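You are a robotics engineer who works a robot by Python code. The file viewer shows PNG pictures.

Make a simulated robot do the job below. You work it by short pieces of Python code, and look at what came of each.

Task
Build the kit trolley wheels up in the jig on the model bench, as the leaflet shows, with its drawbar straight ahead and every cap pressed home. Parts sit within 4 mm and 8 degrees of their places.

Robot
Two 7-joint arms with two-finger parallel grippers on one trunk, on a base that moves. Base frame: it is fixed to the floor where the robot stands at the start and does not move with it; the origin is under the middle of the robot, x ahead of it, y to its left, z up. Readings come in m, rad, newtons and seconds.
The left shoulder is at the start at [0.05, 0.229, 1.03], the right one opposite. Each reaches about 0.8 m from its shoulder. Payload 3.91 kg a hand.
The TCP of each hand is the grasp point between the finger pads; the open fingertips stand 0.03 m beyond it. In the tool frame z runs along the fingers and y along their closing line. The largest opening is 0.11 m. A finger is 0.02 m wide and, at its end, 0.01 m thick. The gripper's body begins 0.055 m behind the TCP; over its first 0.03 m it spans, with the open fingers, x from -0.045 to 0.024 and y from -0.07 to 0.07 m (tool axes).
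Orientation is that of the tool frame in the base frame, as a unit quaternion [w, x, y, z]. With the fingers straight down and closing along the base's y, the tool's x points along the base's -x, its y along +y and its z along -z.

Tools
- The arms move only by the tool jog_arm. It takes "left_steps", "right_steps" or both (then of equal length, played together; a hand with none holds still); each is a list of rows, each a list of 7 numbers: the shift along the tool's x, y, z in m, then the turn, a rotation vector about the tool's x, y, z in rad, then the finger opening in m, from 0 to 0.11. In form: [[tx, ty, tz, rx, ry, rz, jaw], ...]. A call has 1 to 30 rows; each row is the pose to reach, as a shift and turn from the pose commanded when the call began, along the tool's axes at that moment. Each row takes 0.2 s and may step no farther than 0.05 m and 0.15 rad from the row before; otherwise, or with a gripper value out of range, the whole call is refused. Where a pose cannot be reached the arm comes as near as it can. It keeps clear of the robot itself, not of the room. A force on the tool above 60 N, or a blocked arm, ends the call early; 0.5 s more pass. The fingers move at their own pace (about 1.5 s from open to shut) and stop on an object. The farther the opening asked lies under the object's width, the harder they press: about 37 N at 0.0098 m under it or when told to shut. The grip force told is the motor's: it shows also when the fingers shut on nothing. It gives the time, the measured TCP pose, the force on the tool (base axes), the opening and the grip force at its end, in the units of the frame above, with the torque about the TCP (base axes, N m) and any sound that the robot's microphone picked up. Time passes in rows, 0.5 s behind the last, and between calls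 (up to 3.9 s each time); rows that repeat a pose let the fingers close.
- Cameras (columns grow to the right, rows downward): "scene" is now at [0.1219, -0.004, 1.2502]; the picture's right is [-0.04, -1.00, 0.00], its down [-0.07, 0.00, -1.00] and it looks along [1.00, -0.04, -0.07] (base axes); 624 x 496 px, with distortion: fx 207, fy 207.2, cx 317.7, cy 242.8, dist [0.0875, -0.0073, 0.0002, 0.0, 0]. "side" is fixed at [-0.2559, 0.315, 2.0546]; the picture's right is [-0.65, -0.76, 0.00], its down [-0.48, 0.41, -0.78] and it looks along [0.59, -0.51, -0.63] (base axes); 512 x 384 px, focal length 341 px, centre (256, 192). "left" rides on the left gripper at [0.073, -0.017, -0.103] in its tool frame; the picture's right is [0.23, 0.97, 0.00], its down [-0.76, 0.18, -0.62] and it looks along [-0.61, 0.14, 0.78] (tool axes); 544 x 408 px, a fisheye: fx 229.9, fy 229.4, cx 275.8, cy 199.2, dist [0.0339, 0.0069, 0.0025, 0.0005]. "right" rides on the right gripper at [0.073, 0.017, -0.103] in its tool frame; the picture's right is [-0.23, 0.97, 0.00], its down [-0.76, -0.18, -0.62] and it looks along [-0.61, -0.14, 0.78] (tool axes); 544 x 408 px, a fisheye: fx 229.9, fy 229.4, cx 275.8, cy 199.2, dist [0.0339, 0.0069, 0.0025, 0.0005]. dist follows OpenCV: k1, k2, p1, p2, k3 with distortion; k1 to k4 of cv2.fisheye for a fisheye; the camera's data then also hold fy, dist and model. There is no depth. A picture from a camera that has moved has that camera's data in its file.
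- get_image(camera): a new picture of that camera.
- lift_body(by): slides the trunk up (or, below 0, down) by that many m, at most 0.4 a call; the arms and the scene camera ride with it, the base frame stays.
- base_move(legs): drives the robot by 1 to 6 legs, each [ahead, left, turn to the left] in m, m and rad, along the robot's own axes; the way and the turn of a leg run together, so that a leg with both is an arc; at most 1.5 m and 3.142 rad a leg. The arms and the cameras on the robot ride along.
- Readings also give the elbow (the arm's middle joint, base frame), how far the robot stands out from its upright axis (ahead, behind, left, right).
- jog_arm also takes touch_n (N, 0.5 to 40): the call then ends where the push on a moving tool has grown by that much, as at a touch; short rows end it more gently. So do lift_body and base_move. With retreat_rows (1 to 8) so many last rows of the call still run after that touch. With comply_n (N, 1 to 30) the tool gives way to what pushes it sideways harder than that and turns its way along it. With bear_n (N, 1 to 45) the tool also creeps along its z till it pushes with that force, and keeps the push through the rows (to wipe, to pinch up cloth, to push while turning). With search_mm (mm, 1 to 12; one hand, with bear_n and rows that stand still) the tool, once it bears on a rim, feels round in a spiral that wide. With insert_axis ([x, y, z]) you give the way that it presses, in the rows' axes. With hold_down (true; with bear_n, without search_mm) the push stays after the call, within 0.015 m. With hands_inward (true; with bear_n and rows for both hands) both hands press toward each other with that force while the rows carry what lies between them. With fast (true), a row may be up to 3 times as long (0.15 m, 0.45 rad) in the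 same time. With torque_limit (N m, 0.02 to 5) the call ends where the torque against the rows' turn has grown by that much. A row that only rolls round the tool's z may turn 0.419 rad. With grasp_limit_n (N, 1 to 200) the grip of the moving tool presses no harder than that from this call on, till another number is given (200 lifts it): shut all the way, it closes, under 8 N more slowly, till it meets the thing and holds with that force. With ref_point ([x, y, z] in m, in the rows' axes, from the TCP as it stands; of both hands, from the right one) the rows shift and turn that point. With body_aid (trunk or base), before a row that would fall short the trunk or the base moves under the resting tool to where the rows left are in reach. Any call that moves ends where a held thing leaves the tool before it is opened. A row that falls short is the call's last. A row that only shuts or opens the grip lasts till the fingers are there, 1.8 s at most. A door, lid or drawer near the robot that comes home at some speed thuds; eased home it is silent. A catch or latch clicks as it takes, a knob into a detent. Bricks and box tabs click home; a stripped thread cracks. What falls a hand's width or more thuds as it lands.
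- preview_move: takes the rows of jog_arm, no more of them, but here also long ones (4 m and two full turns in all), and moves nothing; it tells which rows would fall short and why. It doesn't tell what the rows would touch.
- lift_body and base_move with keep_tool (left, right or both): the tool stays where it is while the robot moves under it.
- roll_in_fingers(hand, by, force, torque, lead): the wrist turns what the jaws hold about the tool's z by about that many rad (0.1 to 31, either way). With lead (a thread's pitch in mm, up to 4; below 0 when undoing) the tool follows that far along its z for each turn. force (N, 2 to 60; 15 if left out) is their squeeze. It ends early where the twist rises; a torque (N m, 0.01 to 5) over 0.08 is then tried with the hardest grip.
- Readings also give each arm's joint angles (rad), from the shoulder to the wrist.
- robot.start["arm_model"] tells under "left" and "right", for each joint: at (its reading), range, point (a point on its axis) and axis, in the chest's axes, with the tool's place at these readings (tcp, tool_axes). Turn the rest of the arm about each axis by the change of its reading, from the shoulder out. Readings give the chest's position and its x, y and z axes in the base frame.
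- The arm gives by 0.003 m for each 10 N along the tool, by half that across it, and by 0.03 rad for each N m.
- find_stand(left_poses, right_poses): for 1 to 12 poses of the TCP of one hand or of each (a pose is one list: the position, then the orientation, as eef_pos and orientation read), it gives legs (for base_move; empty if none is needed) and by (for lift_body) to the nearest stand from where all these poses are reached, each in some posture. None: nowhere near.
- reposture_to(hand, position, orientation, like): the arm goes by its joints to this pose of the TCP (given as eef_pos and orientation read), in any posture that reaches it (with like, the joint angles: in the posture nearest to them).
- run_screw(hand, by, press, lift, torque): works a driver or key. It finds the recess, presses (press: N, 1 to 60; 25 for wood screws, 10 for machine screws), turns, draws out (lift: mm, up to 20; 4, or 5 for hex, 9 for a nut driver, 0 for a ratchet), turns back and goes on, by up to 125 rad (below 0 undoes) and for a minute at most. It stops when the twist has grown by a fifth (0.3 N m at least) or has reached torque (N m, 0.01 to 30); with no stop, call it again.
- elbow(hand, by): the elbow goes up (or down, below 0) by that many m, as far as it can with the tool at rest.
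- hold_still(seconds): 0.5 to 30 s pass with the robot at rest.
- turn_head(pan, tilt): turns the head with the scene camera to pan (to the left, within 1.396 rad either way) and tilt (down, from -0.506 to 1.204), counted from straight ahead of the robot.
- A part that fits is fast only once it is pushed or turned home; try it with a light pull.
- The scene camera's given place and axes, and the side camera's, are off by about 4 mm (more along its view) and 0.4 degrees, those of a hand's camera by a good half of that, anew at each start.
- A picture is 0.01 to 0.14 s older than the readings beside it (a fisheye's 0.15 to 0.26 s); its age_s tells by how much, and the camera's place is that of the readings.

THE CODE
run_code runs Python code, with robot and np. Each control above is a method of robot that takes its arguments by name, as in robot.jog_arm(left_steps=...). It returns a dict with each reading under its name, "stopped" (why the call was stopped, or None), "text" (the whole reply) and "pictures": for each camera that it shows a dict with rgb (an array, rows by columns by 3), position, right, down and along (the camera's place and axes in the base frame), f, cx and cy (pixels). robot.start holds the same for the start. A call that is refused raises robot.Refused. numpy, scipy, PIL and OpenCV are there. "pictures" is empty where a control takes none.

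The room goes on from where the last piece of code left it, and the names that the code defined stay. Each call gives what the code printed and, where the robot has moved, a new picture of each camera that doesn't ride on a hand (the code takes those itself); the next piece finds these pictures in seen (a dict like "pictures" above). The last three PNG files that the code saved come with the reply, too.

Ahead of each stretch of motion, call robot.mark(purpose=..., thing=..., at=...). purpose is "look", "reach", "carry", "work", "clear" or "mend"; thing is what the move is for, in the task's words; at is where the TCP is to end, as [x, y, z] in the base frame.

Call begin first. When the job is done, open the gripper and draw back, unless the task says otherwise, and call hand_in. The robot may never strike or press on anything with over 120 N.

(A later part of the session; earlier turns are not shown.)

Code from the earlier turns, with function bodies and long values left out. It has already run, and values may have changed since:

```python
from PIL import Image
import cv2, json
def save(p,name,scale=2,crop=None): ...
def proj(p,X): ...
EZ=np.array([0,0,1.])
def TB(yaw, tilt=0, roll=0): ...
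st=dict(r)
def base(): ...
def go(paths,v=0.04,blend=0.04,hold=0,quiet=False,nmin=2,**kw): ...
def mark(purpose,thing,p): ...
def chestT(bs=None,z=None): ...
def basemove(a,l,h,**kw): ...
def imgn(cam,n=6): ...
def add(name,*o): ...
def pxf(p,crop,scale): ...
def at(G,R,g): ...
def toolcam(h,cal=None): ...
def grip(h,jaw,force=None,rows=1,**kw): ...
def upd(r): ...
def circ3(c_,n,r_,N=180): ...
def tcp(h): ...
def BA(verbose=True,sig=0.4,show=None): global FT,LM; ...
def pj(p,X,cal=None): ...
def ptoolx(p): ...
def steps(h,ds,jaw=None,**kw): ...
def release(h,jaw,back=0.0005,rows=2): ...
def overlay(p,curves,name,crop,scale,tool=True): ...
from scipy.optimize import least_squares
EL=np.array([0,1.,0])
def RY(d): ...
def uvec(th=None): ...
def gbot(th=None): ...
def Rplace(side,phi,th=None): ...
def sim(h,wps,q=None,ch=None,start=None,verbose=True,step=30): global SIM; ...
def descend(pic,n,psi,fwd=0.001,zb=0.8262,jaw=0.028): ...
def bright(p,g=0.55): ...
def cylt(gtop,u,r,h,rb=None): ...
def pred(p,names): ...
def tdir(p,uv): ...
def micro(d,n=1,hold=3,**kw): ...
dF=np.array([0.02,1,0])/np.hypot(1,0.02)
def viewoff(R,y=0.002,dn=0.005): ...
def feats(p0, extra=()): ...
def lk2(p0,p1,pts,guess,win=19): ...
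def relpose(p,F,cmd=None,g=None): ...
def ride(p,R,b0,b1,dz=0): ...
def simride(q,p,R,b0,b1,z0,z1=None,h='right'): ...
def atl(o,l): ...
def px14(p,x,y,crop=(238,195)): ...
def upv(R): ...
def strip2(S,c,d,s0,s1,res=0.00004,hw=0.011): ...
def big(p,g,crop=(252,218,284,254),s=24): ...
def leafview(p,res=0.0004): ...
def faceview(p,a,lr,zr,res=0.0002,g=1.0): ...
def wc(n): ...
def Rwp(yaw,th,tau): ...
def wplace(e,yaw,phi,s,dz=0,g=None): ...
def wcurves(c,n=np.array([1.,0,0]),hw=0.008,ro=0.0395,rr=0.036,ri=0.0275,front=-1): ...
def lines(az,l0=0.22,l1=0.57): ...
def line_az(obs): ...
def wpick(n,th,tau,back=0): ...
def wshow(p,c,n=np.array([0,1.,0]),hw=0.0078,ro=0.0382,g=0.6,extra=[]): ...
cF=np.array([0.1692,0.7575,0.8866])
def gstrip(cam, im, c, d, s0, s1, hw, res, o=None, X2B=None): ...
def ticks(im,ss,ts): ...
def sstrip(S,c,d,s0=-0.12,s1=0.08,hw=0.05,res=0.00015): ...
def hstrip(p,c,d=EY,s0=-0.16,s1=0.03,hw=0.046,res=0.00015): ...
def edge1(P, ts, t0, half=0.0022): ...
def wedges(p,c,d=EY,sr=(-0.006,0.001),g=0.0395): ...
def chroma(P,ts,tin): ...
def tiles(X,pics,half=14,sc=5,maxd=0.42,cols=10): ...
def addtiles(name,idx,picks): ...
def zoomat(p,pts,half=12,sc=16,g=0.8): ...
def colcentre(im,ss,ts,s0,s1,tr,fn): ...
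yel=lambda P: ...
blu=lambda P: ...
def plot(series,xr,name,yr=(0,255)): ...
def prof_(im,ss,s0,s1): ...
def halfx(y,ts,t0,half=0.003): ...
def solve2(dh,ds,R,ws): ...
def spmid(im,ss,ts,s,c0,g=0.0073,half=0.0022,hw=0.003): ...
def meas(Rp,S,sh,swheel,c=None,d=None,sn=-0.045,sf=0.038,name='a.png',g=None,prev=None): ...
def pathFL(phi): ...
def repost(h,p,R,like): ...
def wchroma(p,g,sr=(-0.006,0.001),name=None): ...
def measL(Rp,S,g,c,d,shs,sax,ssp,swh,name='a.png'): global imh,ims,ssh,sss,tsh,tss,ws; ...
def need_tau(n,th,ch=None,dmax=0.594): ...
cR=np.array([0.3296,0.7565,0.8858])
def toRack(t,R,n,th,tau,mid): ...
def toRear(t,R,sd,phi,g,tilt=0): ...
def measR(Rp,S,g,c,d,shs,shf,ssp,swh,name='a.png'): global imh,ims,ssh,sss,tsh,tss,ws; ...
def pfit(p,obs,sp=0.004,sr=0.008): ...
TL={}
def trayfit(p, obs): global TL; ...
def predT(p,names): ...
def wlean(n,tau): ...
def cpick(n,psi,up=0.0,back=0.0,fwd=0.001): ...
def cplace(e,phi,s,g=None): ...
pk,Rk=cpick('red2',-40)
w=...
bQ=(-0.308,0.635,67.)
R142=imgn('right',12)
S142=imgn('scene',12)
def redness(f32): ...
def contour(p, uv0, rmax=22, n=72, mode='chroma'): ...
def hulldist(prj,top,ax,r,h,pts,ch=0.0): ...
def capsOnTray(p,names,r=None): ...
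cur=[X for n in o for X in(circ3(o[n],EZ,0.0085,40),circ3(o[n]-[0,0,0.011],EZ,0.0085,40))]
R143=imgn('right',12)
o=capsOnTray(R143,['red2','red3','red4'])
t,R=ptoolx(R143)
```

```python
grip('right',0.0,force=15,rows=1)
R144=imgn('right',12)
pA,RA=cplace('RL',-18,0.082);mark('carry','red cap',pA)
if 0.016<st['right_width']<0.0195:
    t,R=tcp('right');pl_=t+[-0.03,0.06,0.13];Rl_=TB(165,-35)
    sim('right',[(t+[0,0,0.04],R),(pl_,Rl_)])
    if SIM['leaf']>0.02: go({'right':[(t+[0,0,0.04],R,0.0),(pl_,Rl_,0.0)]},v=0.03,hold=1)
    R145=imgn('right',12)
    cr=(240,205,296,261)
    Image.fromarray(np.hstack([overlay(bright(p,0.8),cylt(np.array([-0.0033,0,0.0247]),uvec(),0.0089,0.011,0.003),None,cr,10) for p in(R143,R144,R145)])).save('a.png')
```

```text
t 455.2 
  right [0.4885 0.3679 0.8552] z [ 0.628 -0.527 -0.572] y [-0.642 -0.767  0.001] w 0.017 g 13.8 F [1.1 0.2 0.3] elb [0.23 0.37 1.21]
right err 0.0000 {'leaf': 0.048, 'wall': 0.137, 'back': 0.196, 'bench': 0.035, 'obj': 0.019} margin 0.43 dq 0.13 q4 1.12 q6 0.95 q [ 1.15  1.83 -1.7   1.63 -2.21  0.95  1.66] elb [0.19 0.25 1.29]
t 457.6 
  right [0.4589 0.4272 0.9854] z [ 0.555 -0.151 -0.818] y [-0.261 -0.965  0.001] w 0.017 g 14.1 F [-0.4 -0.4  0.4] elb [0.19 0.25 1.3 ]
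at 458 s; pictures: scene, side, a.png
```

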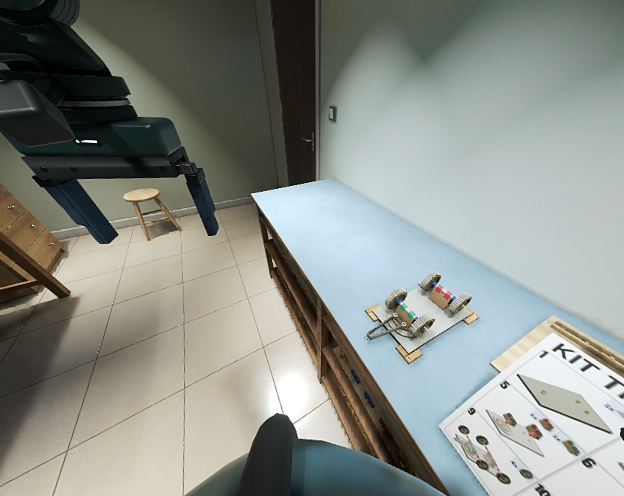

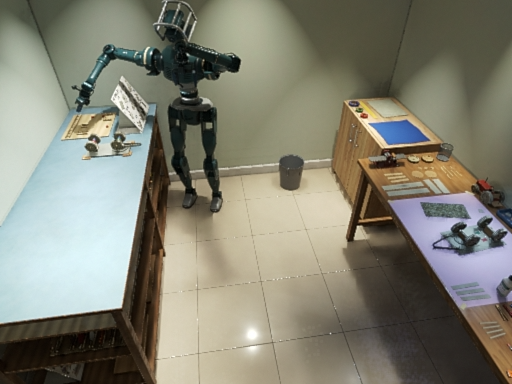

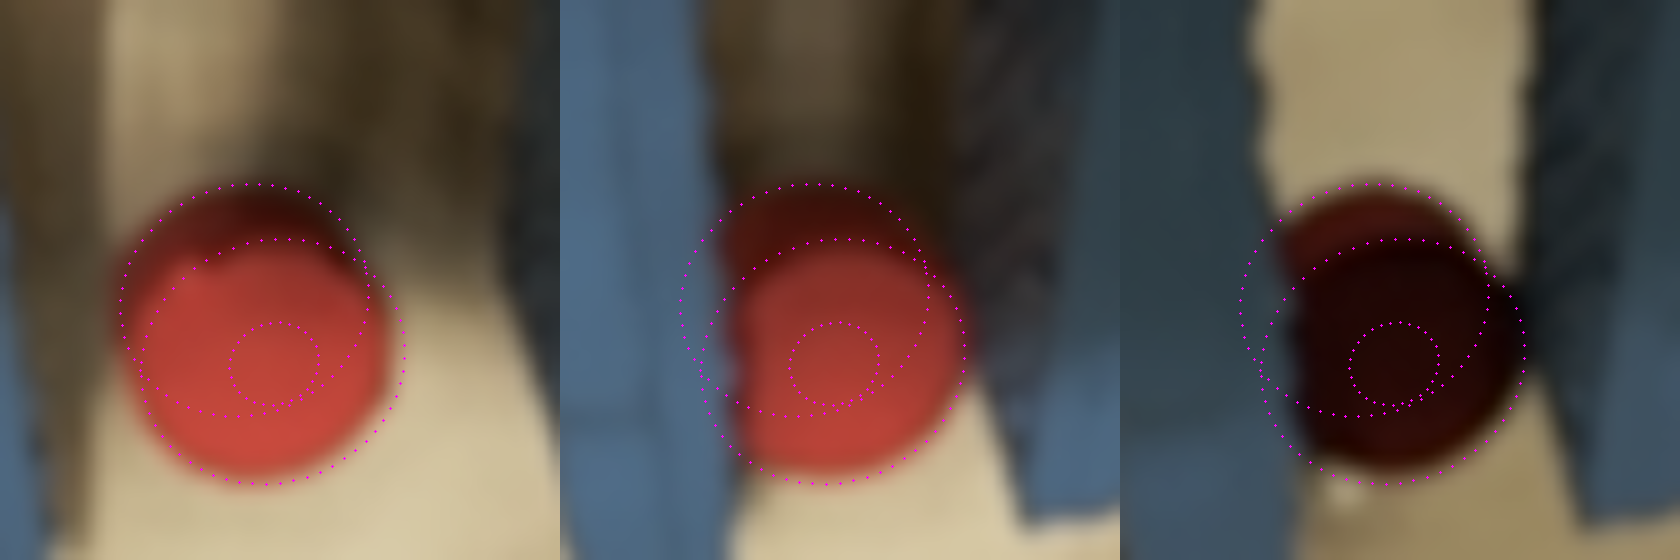

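```python
t,R=tcp('right');q=np.array(st['right_joint angles']);z0=chestT()[0][2]
p1,R1_=simride(q,t,R,base(),bQ,z0)
r=basemove(*bQ);print(base(),chestT()[0])
def outline(p,top,ax,r=0.0089,h=0.011,ch=0.0006,arcs=((50,130),(235,330)),half=2.4):
    # edge points along the normals of the model's outline, on the given arcs (angles in the raw picture)
    cam=toolcam('right');X=np.vstack([circ3(top,ax,r-ch,144),circ3(top+ch*ax,ax,r,144),circ3(top+h*ax,ax,r,144)]);uv=proj(cam,X);im=p['f32'].astype(np.float32);out=[]
    for a0,a1 in arcs:
        for th in np.radians(np.arange(a0,a1,4.)):
            n=np.array([np.cos(th),np.sin(th)]);c=uv[np.argmax(uv@n)];s=np.arange(-half,half+.01,0.1)
            for it in range(2):
                P=cv2.remap(im,(c[0]+s*n[0]).astype(np.float32)[None],(c[1]+s*n[1]).astype(np.float32)[None],cv2.INTER_CUBIC)[0][:,1];z=(P-P[0])/(P[-1]-P[0]+1e-6);k=max(1,np.argmax(z>0.5))
                c=c+n*np.interp(0.5,z[k-1:k+1],s[k-1:k+1])
            if P[-1]-P[0]>35: out.append(c)
    return np.array(out)
def capinhand(ps,top0,arcs=((50,130),(200,290))):
    cam=toolcam('right');ray_=top0-cam['position'];ray_/=np.linalg.norm(ray_);top=top0.copy()
    for it in range(2):
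        pts=np.vstack([o_ for o_ in(outline(p,top,uvec(),arcs=arcs) for p in ps) if len(o_)])
        s=least_squares(lambda x:np.r_[hulldist(lambda X:proj(cam,X),x[:3],uvec(),x[3],0.011,pts,0.0006)/0.2,(x[:3]-top0)@ray_/0.0002,(x[3]-0.0089)/0.0002],np.r_[top,0.0089],x_scale=1e-3,loss='soft_l1');top=s.x[:3]
    print('top',(top*1e3).round(2),'r %.2f'%(s.x[3]*1e3),'n',len(pts),'med',(np.median(abs(s.fun))*0.2).round(2));return top,pts
top,pts=capinhand([R145],np.array([-0.0033,0,0.0247]));capinhand([R144],np.array([-0.0033,0,0.0247]))
im=overlay(bright(R145,0.6),cylt(top,uvec(),0.0089,0.011,0.003),None,cr,14)
for x,y in (np.array([543,407])-pts-cr[:2]+.5)*14-.5: cv2.circle(im,(int(x),int(y)),2,(0,255,0),-1)
Image.fromarray(im).save('a.png')
```

```text
ride {'leaf': 0.101, 'wall': 0.138, 'back': 0.215, 'bench': 0.185, 'obj': 0.122} -> [0.457 0.581 0.985]
t 459.0 
  right [0.4586 0.5846 0.9852] z [ 0.545 -0.184 -0.818] y [-0.317 -0.948  0.002] w 0.017 g 14.0 F [0.6 1.  0.2] elb [0.18 0.43 1.3 ]
stands out [0.435, 0.295, 0.478, 0.749]
(np.float64(-0.30539874135450984), np.float64(0.6367369777067144), np.float64(66.68913732290171)) [-0.3047  0.6438  1.2713]
top [-3.32 -0.38 24.64] r 8.79 n 43 med 0.06
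top [-3.51 -0.22 24.53] r 9.31 n 24 med 0.11
at 459 s; pictures: scene, side, a.png
```

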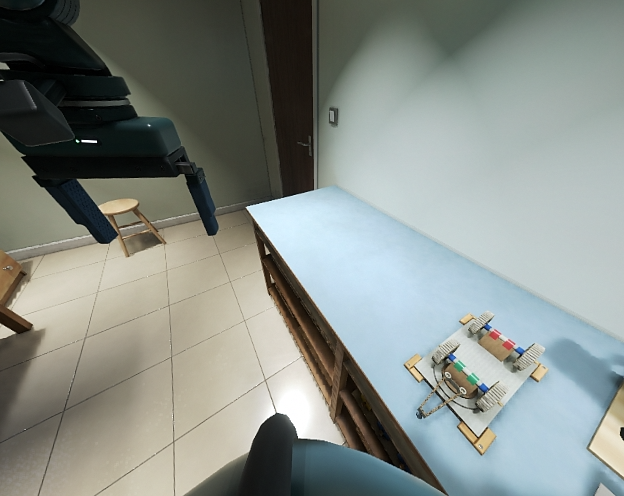

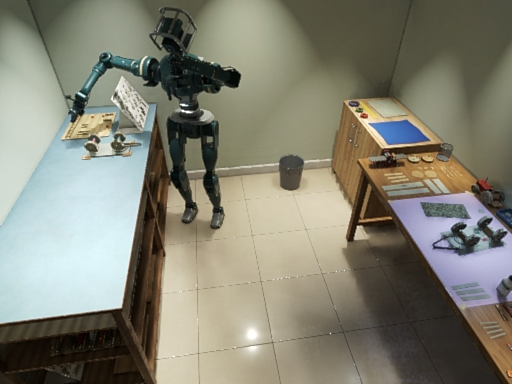

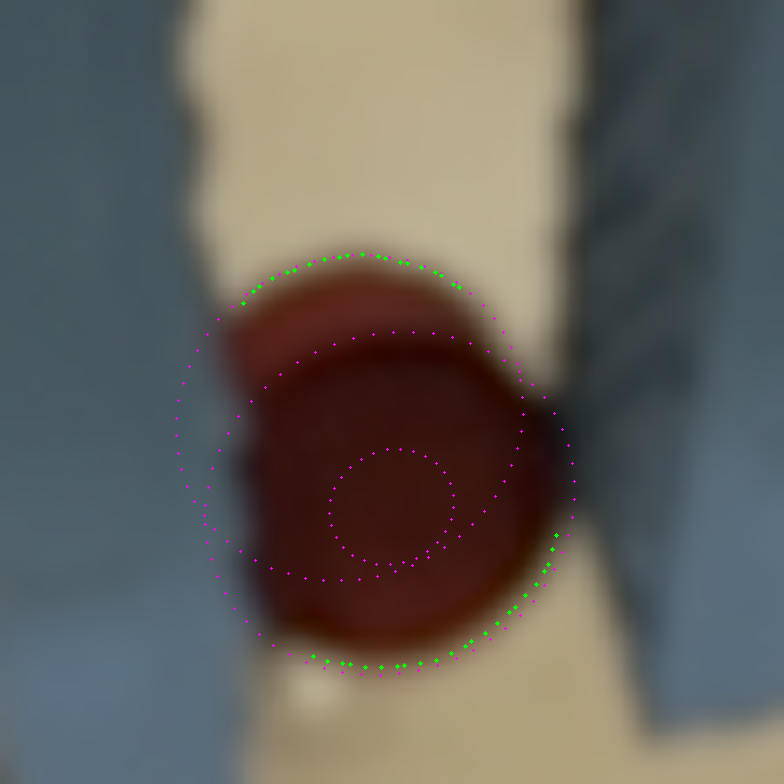

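```python
gtop=np.array([-0.00333,-0.0003,0.02462]);gb=gtop+0.011*uvec()
tipRL=np.array([0.3296,0.8268,0.8853]);RA=Rplace(-1,-18)
pA=at(tipRL+0.016*EL+viewoff(RA,0.002,0.006),RA,gb)
w=[(np.array([0.37,0.77,1.04]),RY(-15)@TB(-130,5)),(pA+[0,0.012,0.055],RA),(pA,RA)]
sim('right',w+[(pA-0.025*EL+0.006*upv(RA),RA)])
S146a=imgn('scene',12)
if SIM['ok']:
    mark('carry','red cap',at(tipRL-0.008*EL,RA,gb))
    go({'right':[(p,R_,0.0) for p,R_ in w]},v=0.035,hold=4)
    R146=imgn('right',14);S146=imgn('scene',12);save(R146['sh'][::-1,::-1],'a.png',3,(20,140,524,408));f=pxf(R146,(20,140),3)
    pred(R146,['sFR','sFL','sBR','sBL','stF','stB']);print(chestT()[0],st['right_joint angles'])
    Image.fromarray(np.vstack([ticks(*sstrip(S,cR,EL,s0=-0.08,s1=0.12,hw=0.045)[:3]) for S in(S146a,S146)])).save('b.png')
```

```text
right err 0.0000 {'leaf': 0.093, 'wall': 0.314, 'back': 0.216, 'bench': 0.099, 'obj': 0.052} margin 0.20 dq 0.09 q4 0.94 q6 0.94 q [ 1.12  0.86 -1.55  1.06 -2.04  1.72 -0.04] elb [0.21 0.69 1.18]
t 464.7 
  right [0.3262 0.8672 0.8974] z [ 0.256 -0.572 -0.779] y [0.951 0.003 0.311] w 0.017 g 13.5 F [ 1.6  0.2 -0.7] elb [0.19 0.71 1.17]
sFR 1098 46
sFL 1366 86
sBR 614 299
sBL 625 536
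stF 1043 19
stB 817 130
[-0.3041  0.6394  1.2728] [1.122, 0.754, -1.541, 0.901, -2.059, 1.702, -0.087]
at 465 s; pictures: scene, side, a.png, b.png
```

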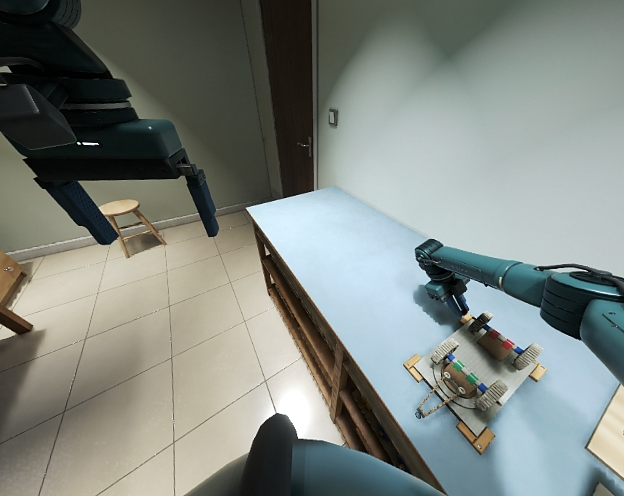

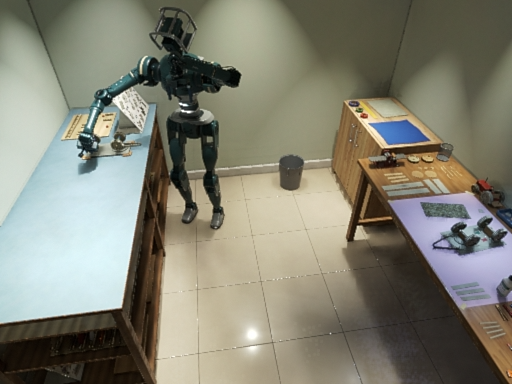

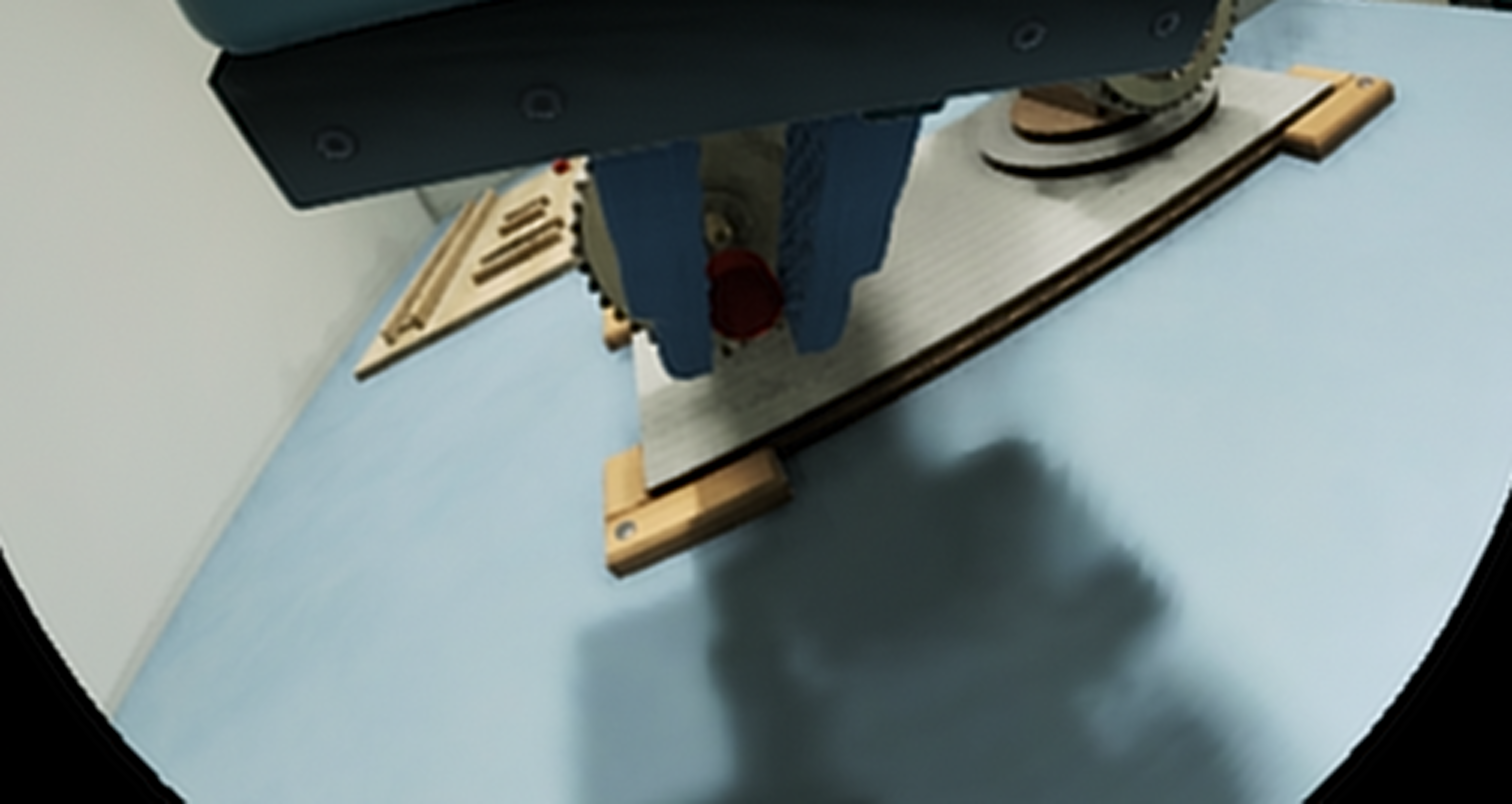

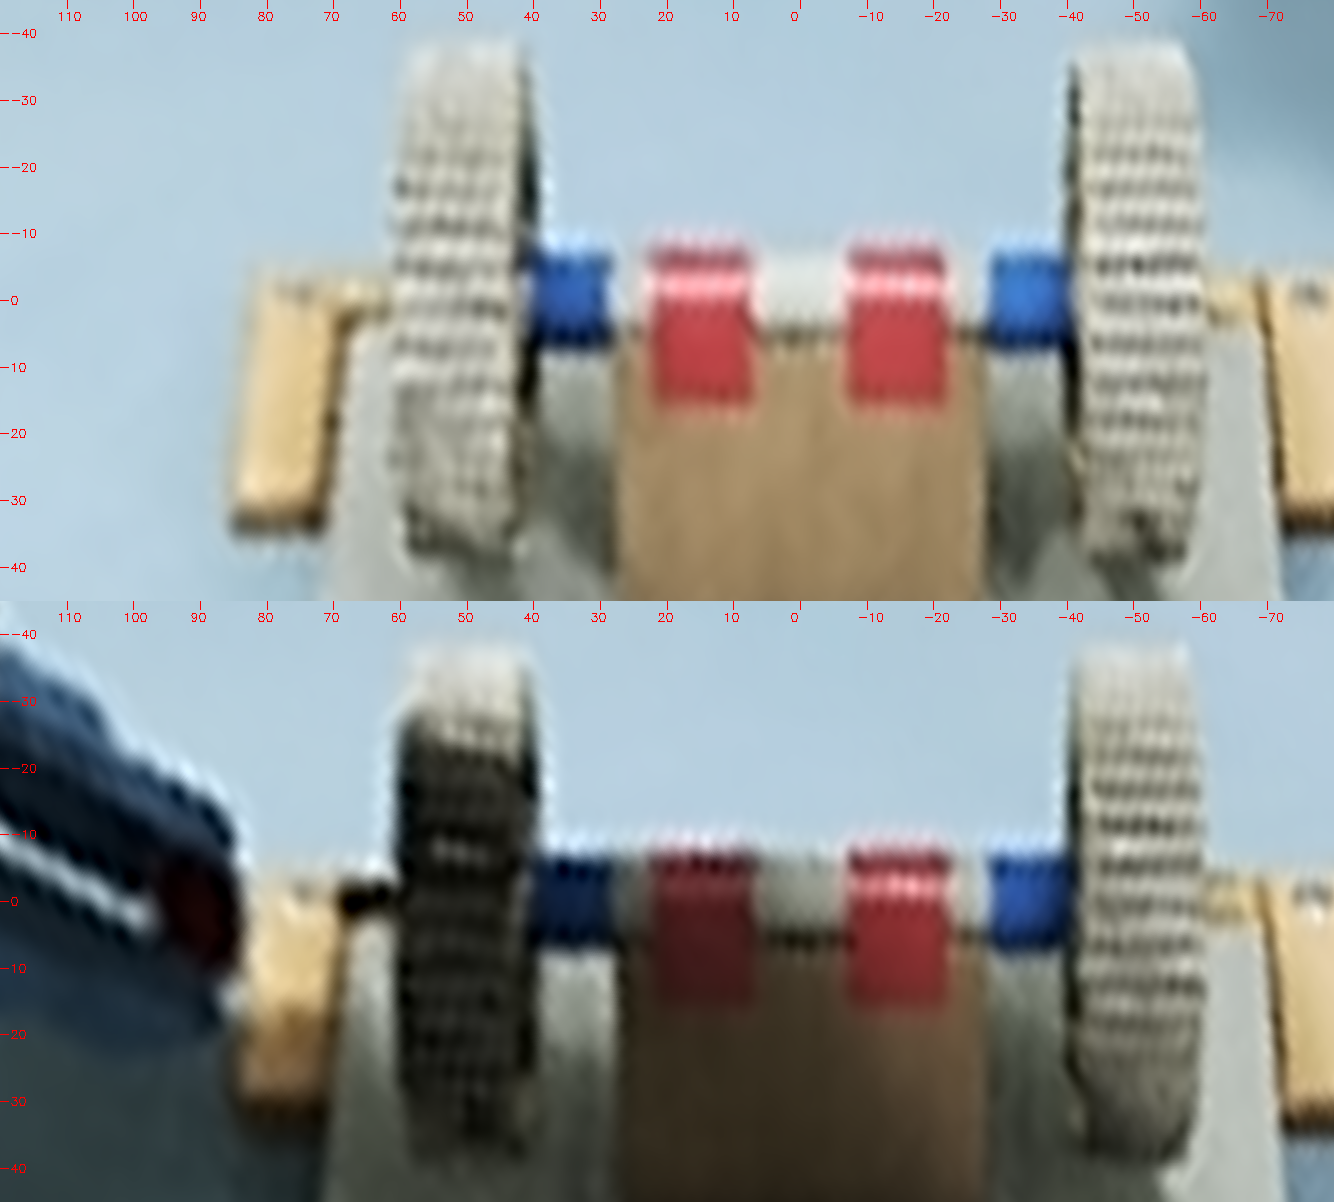

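```python
add('sBL',f(626,531));add('sFL',f(1364,83))
BA(verbose=False);print(R146['ex'])
def showcap(p,tip,d,name='a.png',crop=(238,195,298,255),prot=0.0105,g=0.55):
    t,R=ptoolx(p);print('lead',t+R@gb,'axis',R@uvec(),'reading',p['tcp'][0]+p['tcp'][1]@gb)
    cur=[t+X@R.T for X in cylt(gtop,uvec(),0.0088,0.011,0.0001)]+[circ3(tip,d,0.0015,14),circ3(tip+0.0025*d,d,0.0027,24),circ3(tip+prot*d,d,0.0027,24),circ3(tip+prot*d-[0,0,0.0007],d,0.009,50)]
    Image.fromarray(np.hstack([overlay(bright(p,g),[],None,crop,14),overlay(bright(p,g),cur,None,crop,14,tool=False)])).save(name)
showcap(R146,np.array([0.3296,0.8257,0.8853]),-EL)
ims,sss,tss,ws=sstrip(S146,cR,EL,s0=0.045,s1=0.11,hw=0.016,res=0.00005);Image.fromarray(ticks(255*(np.maximum(ims,0)/255)**0.6,sss,tss)).save('b.png');print(ws)
```

```text
[ 0.0001 -0.0005 -0.0006  0.002  -0.0008  0.0012]
lead [0.3319 0.8404 0.8796] axis [ 0.0034 -1.     -0.0031] reading [0.3316 0.8394 0.88  ]
[-0.6931  0.     -0.7208]
at 465 s; pictures: a.png, b.png
```

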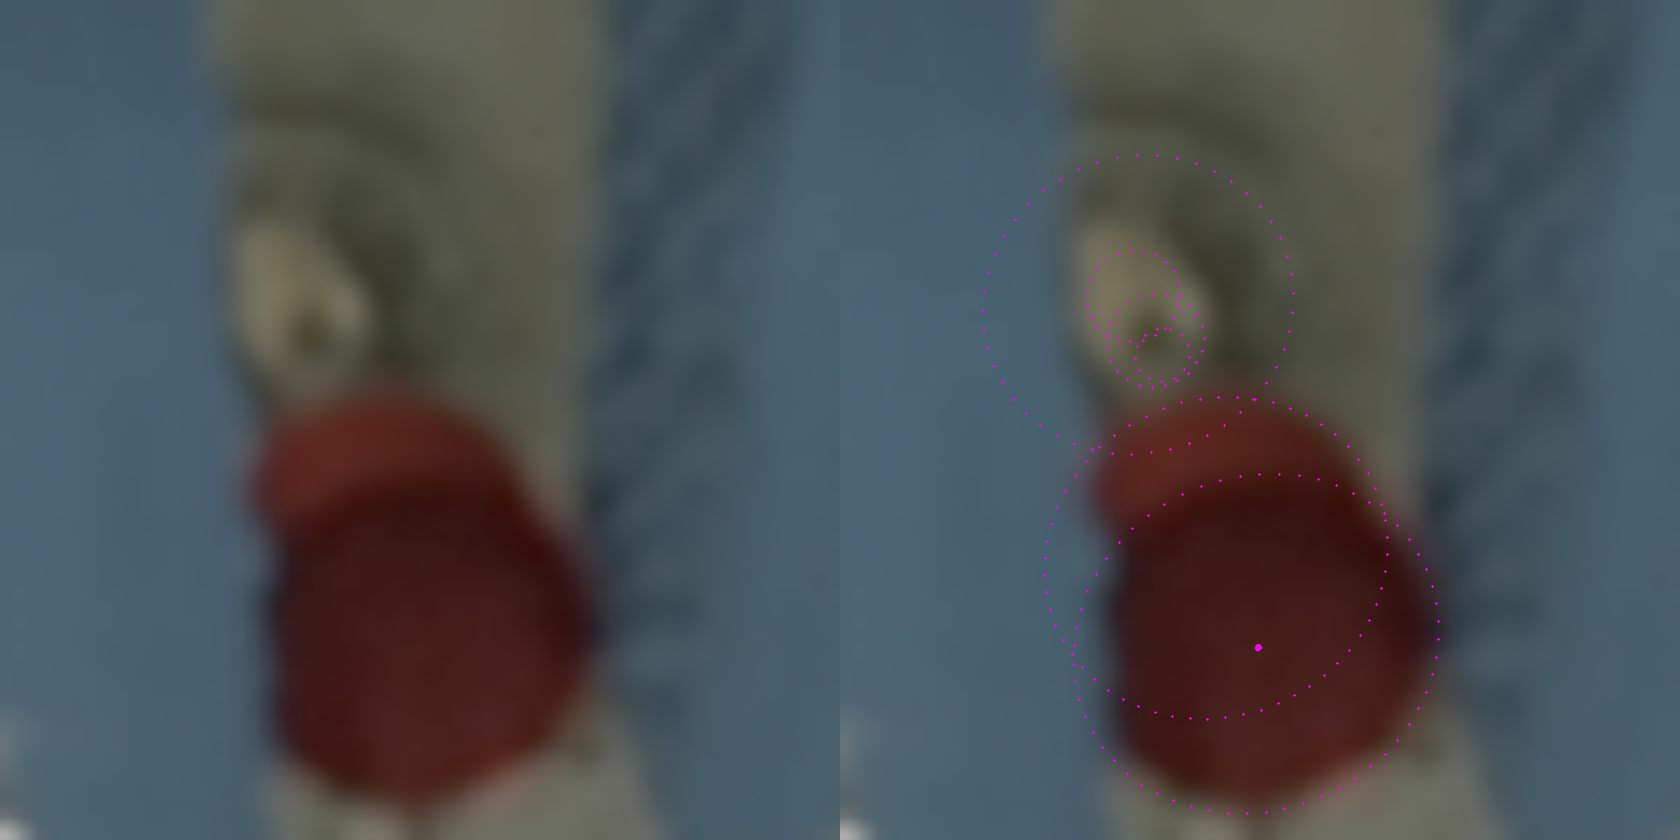

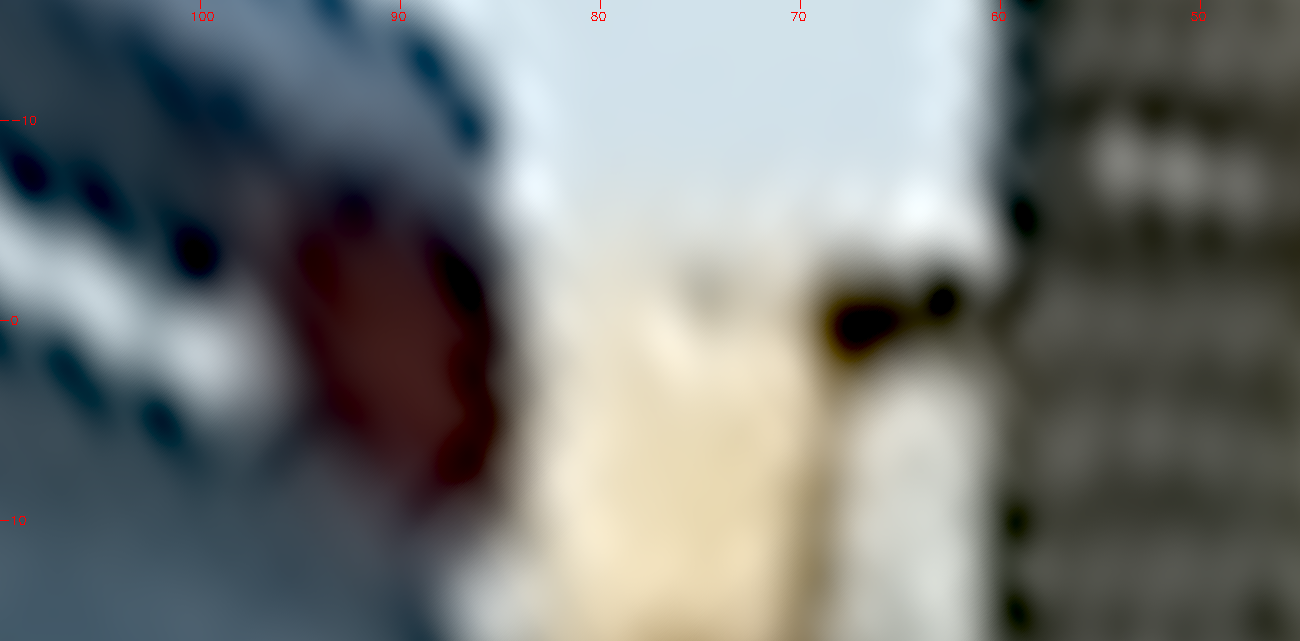

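```python
t,R=ptoolx(R146);lead=t+R@gb
for gap in(0.0145,0.0152,0.016):
    tip=atl(px14(R146,312,336),lead[1]-gap);dl=tip-lead;print(gap,tip,'y %.2f up %.2f ws %.2f'%(dl@R[:,1]*1e3,dl@upv(R)*1e3,dl@ws*1e3))
ims,sss,tss,ws=sstrip(S146,cR,EL,s0=0.02,s1=0.11,hw=0.02,res=0.0001)
P=prof_(ims,sss,0.0855,0.0885);P2=prof_(ims,sss,0.061,0.066);P3=prof_(ims,sss,0.031,0.037)
plot([(tss*1e3,P[:,0]),(tss*1e3,P[:,1]),(tss*1e3,100+3*(P[:,0]-P[:,2])),(tss*1e3,P2[:,1]),(tss*1e3,P3[:,1])],(-20,20),'a.png')
Q=ims[(tss>-0.0015)&(tss<0.0005)].mean(0);Q2=ims[(tss>0.001)&(tss<0.004)].mean(0);Q3=ims[(tss>-0.012)&(tss<-0.008)].mean(0)
plot([(sss*1e3,Q[:,1]),(sss*1e3,Q2[:,1]),(sss*1e3,Q3[:,1])],(50,110),'b.png')
```

```text
0.0145 [0.3296 0.8259 0.8866] y 0.02 up 7.41 ws -3.49
0.0152 [0.3296 0.8252 0.8864] y -0.06 up 7.16 ws -3.30
0.016 [0.3296 0.8244 0.8861] y -0.15 up 6.88 ws -3.09
at 465 s; pictures: a.png, b.png
```

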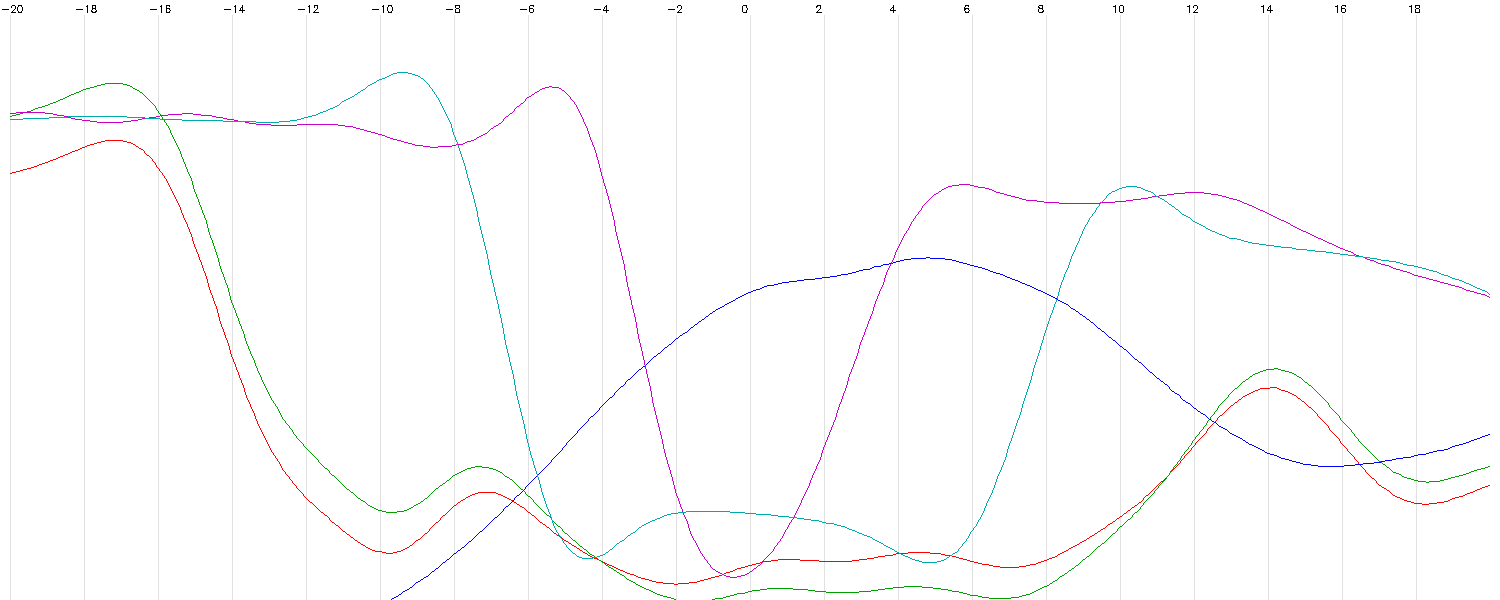

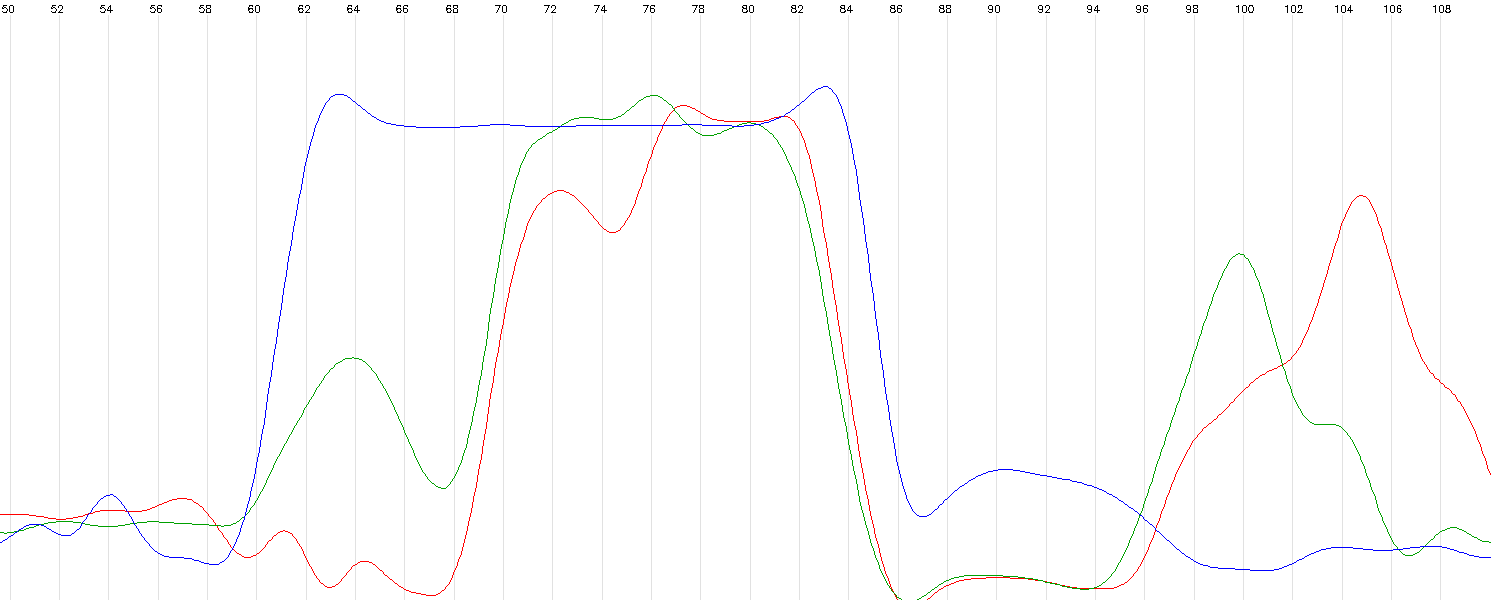

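```python
tip=atl(px14(R146,312,336),lead[1]-0.0152);aim=tip-0.0001*upv(R)
d=aim-lead+0.002*EL-0.0003*upv(R);print(d)
F=feats(R146)
steps('right',[d*[min(1,k/3),k/4,min(1,k/3)] for k in range(1,5)]+[d]*4)
R147=imgn('right',14);S147=imgn('scene',12)
L_=relpose(R147,F,d,gb);dl=aim-L_;print('left: y %.2f up %.2f l %.2f ws %.2f'%(dl@R[:,1]*1e3,dl@upv(R)*1e3,dl[1]*1e3,dl@ws*1e3))
def capstrip(Ss,c,d,s0,s1,name='b.png',g=0.6,hw=0.014,res=0.00006):
    ims=[]
    for S in Ss:
        im,ss,ts,w=sstrip(S,c,d,s0=s0,s1=s1,hw=hw,res=res);ims.append(ticks(255*(np.maximum(im,0)/255)**g,ss,ts))
    Image.fromarray(np.vstack(ims)).save(name)
capstrip([S146,S147],cR,EL,0.025,0.11)
Image.fromarray(np.hstack([overlay(bright(p,0.55),[],None,(238,185,298,255),12) for p in(R146,R147)])).save('a.png')
```

```text
[-0.0021 -0.0132  0.0064]
t 466.4 
  right [0.3251 0.8558 0.9044] z [ 0.256 -0.571 -0.78 ] y [0.951 0.002 0.31 ] w 0.017 g 13.7 F [ 0.3 -0.4  0.3] elb [0.2  0.7  1.18]
3 11 lead [331.07 827.42 886.22] moved [ -0.81 -12.99   6.61] read [ -1.  -11.4   7. ] rot [ 1.2  1.  -2.5] med 0.12
left: y -1.33 up 0.48 l -2.21 ws 0.95
at 466 s; pictures: scene, side, b.png, a.png
```

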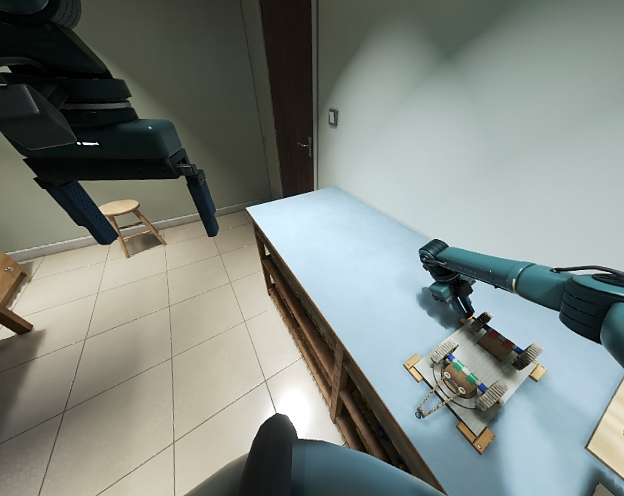

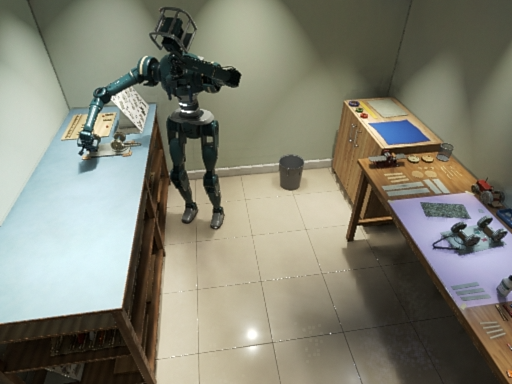

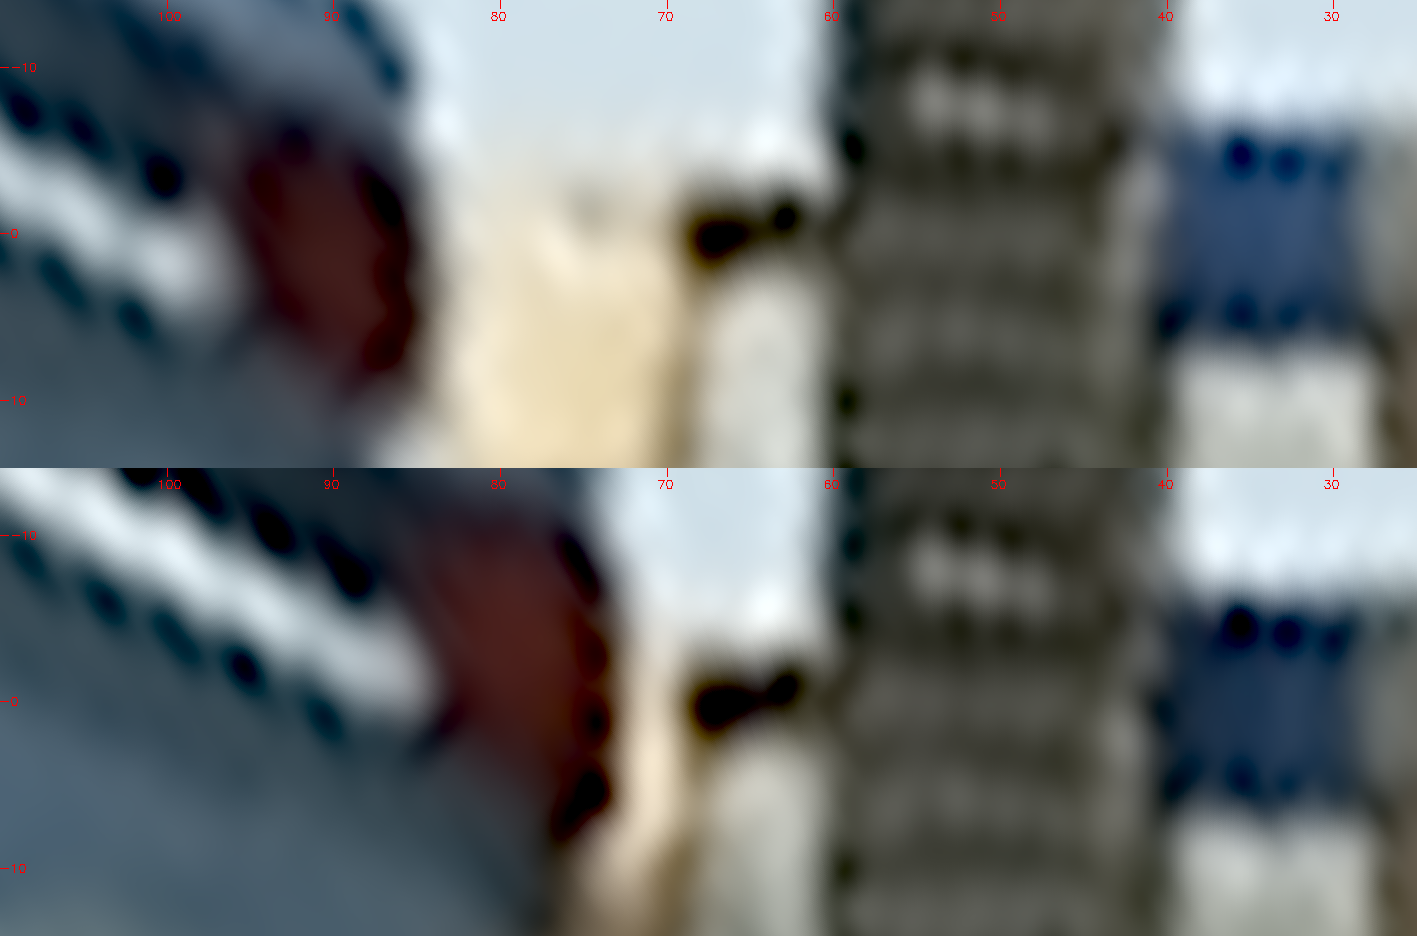

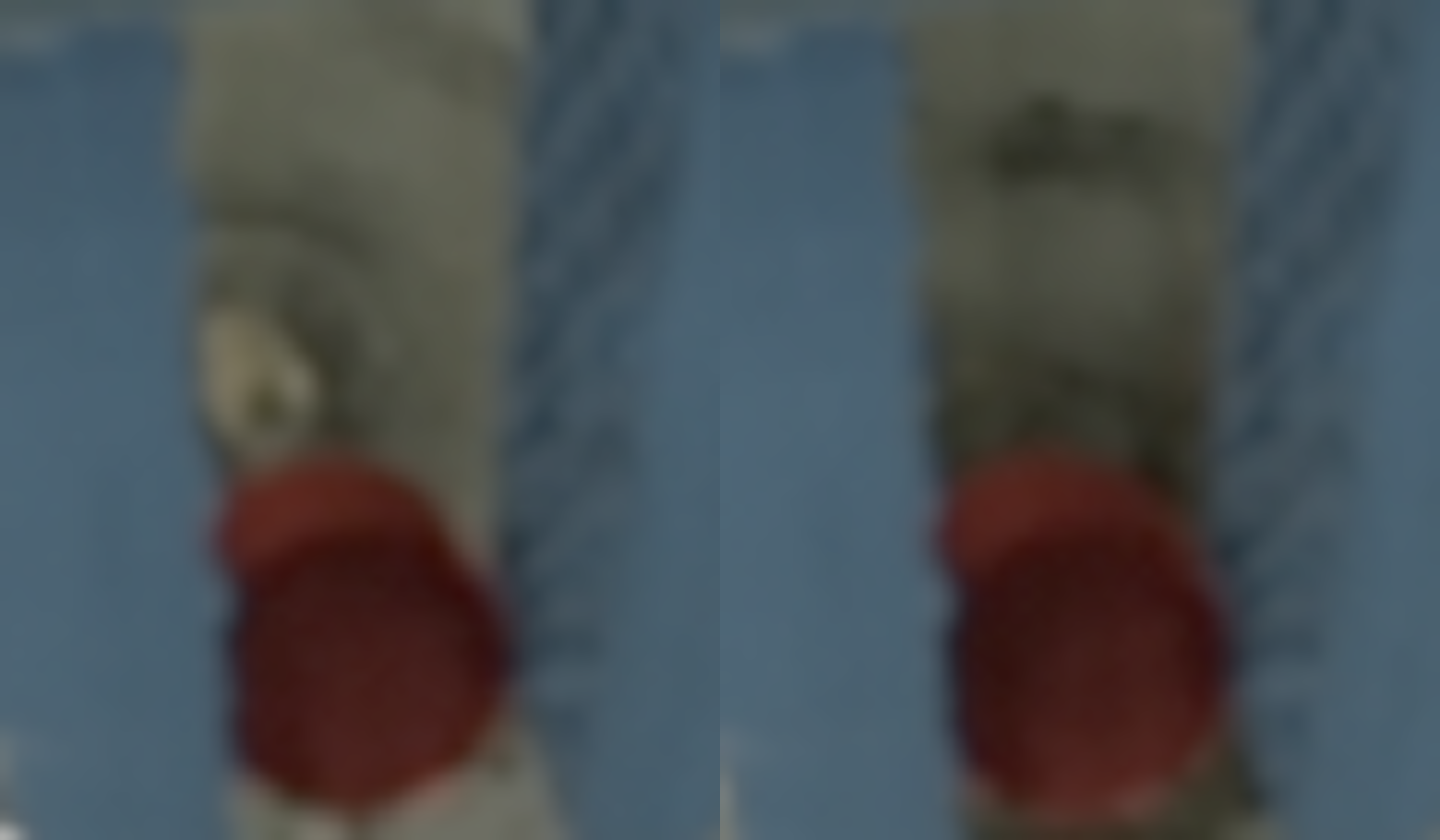

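```python
d2=-0.0013*R[:,1]+0.0003*upv(R)-0.002*EL
steps('right',[d2*0.5,d2]+[d2]*4)
R148=imgn('right',14);S148=imgn('scene',12)
L_=relpose(R148,F,np.array([-0.0009,-0.0113,0.0067])+d2,gb);dl=aim-L_;print('left: y %.2f up %.2f l %.2f ws %.2f'%(dl@R[:,1]*1e3,dl@upv(R)*1e3,dl[1]*1e3,dl@ws*1e3))
def sshift(S0_,S1_,c,d,box,guess):
    # shift (s,t) of the hand's picture in the scene strip from S0_ to S1_; box=(s0,s1,t0,t1) in S0_
    res=0.0001;a,ss,ts,w=sstrip(S0_,c,d,s0=box[0],s1=box[1],hw=0.05,res=res);k=(ts>box[2])&(ts<box[3]);T_=a[k]
    b,ss2,ts2,w=sstrip(S1_,c,d,s0=box[0]+guess[0]-0.004,s1=box[1]+guess[0]+0.004,hw=0.05,res=res);k2=(ts2>box[2]+guess[1]-0.004)&(ts2<box[3]+guess[1]+0.004)
    m=cv2.matchTemplate(np.ascontiguousarray(b[k2]),np.ascontiguousarray(T_),cv2.TM_CCOEFF_NORMED);_,mx,_,loc=cv2.minMaxLoc(m)
    ds,dt=ss2[loc[0]]-ss[0],ts2[k2][loc[1]]-ts[k][0];print('scene shift s %.2f t %.2f (match %.2f)'%(ds*1e3,dt*1e3,mx));return ds,dt
for S,g in((S147,(-0.0113,-0.004)),(S148,(-0.0135,-0.003))):
    sshift(S146,S,cR,EL,(0.086,0.115,-0.03,0.008),g)
capstrip([S147,S148],cR,EL,0.025,0.11)
```

```text
t 467.7 
  right [0.3236 0.8545 0.9037] z [ 0.256 -0.571 -0.78 ] y [0.951 0.002 0.31 ] w 0.017 g 13.5 F [ 0.3 -0.1 -0.5] elb [0.2  0.7  1.18]
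3 11 lead [329.38 824.93 886.03] moved [ -2.49 -15.49   6.42] read [ -2.6 -12.7   6.2] rot [ 0.2  2.1 -3.5] med 0.14
left: y 0.34 up 0.12 l 0.29 ws -0.36
scene shift s -11.60 t -4.30 (match 0.98)
scene shift s -14.10 t -3.00 (match 0.97)
at 468 s; pictures: scene, side, b.png
```

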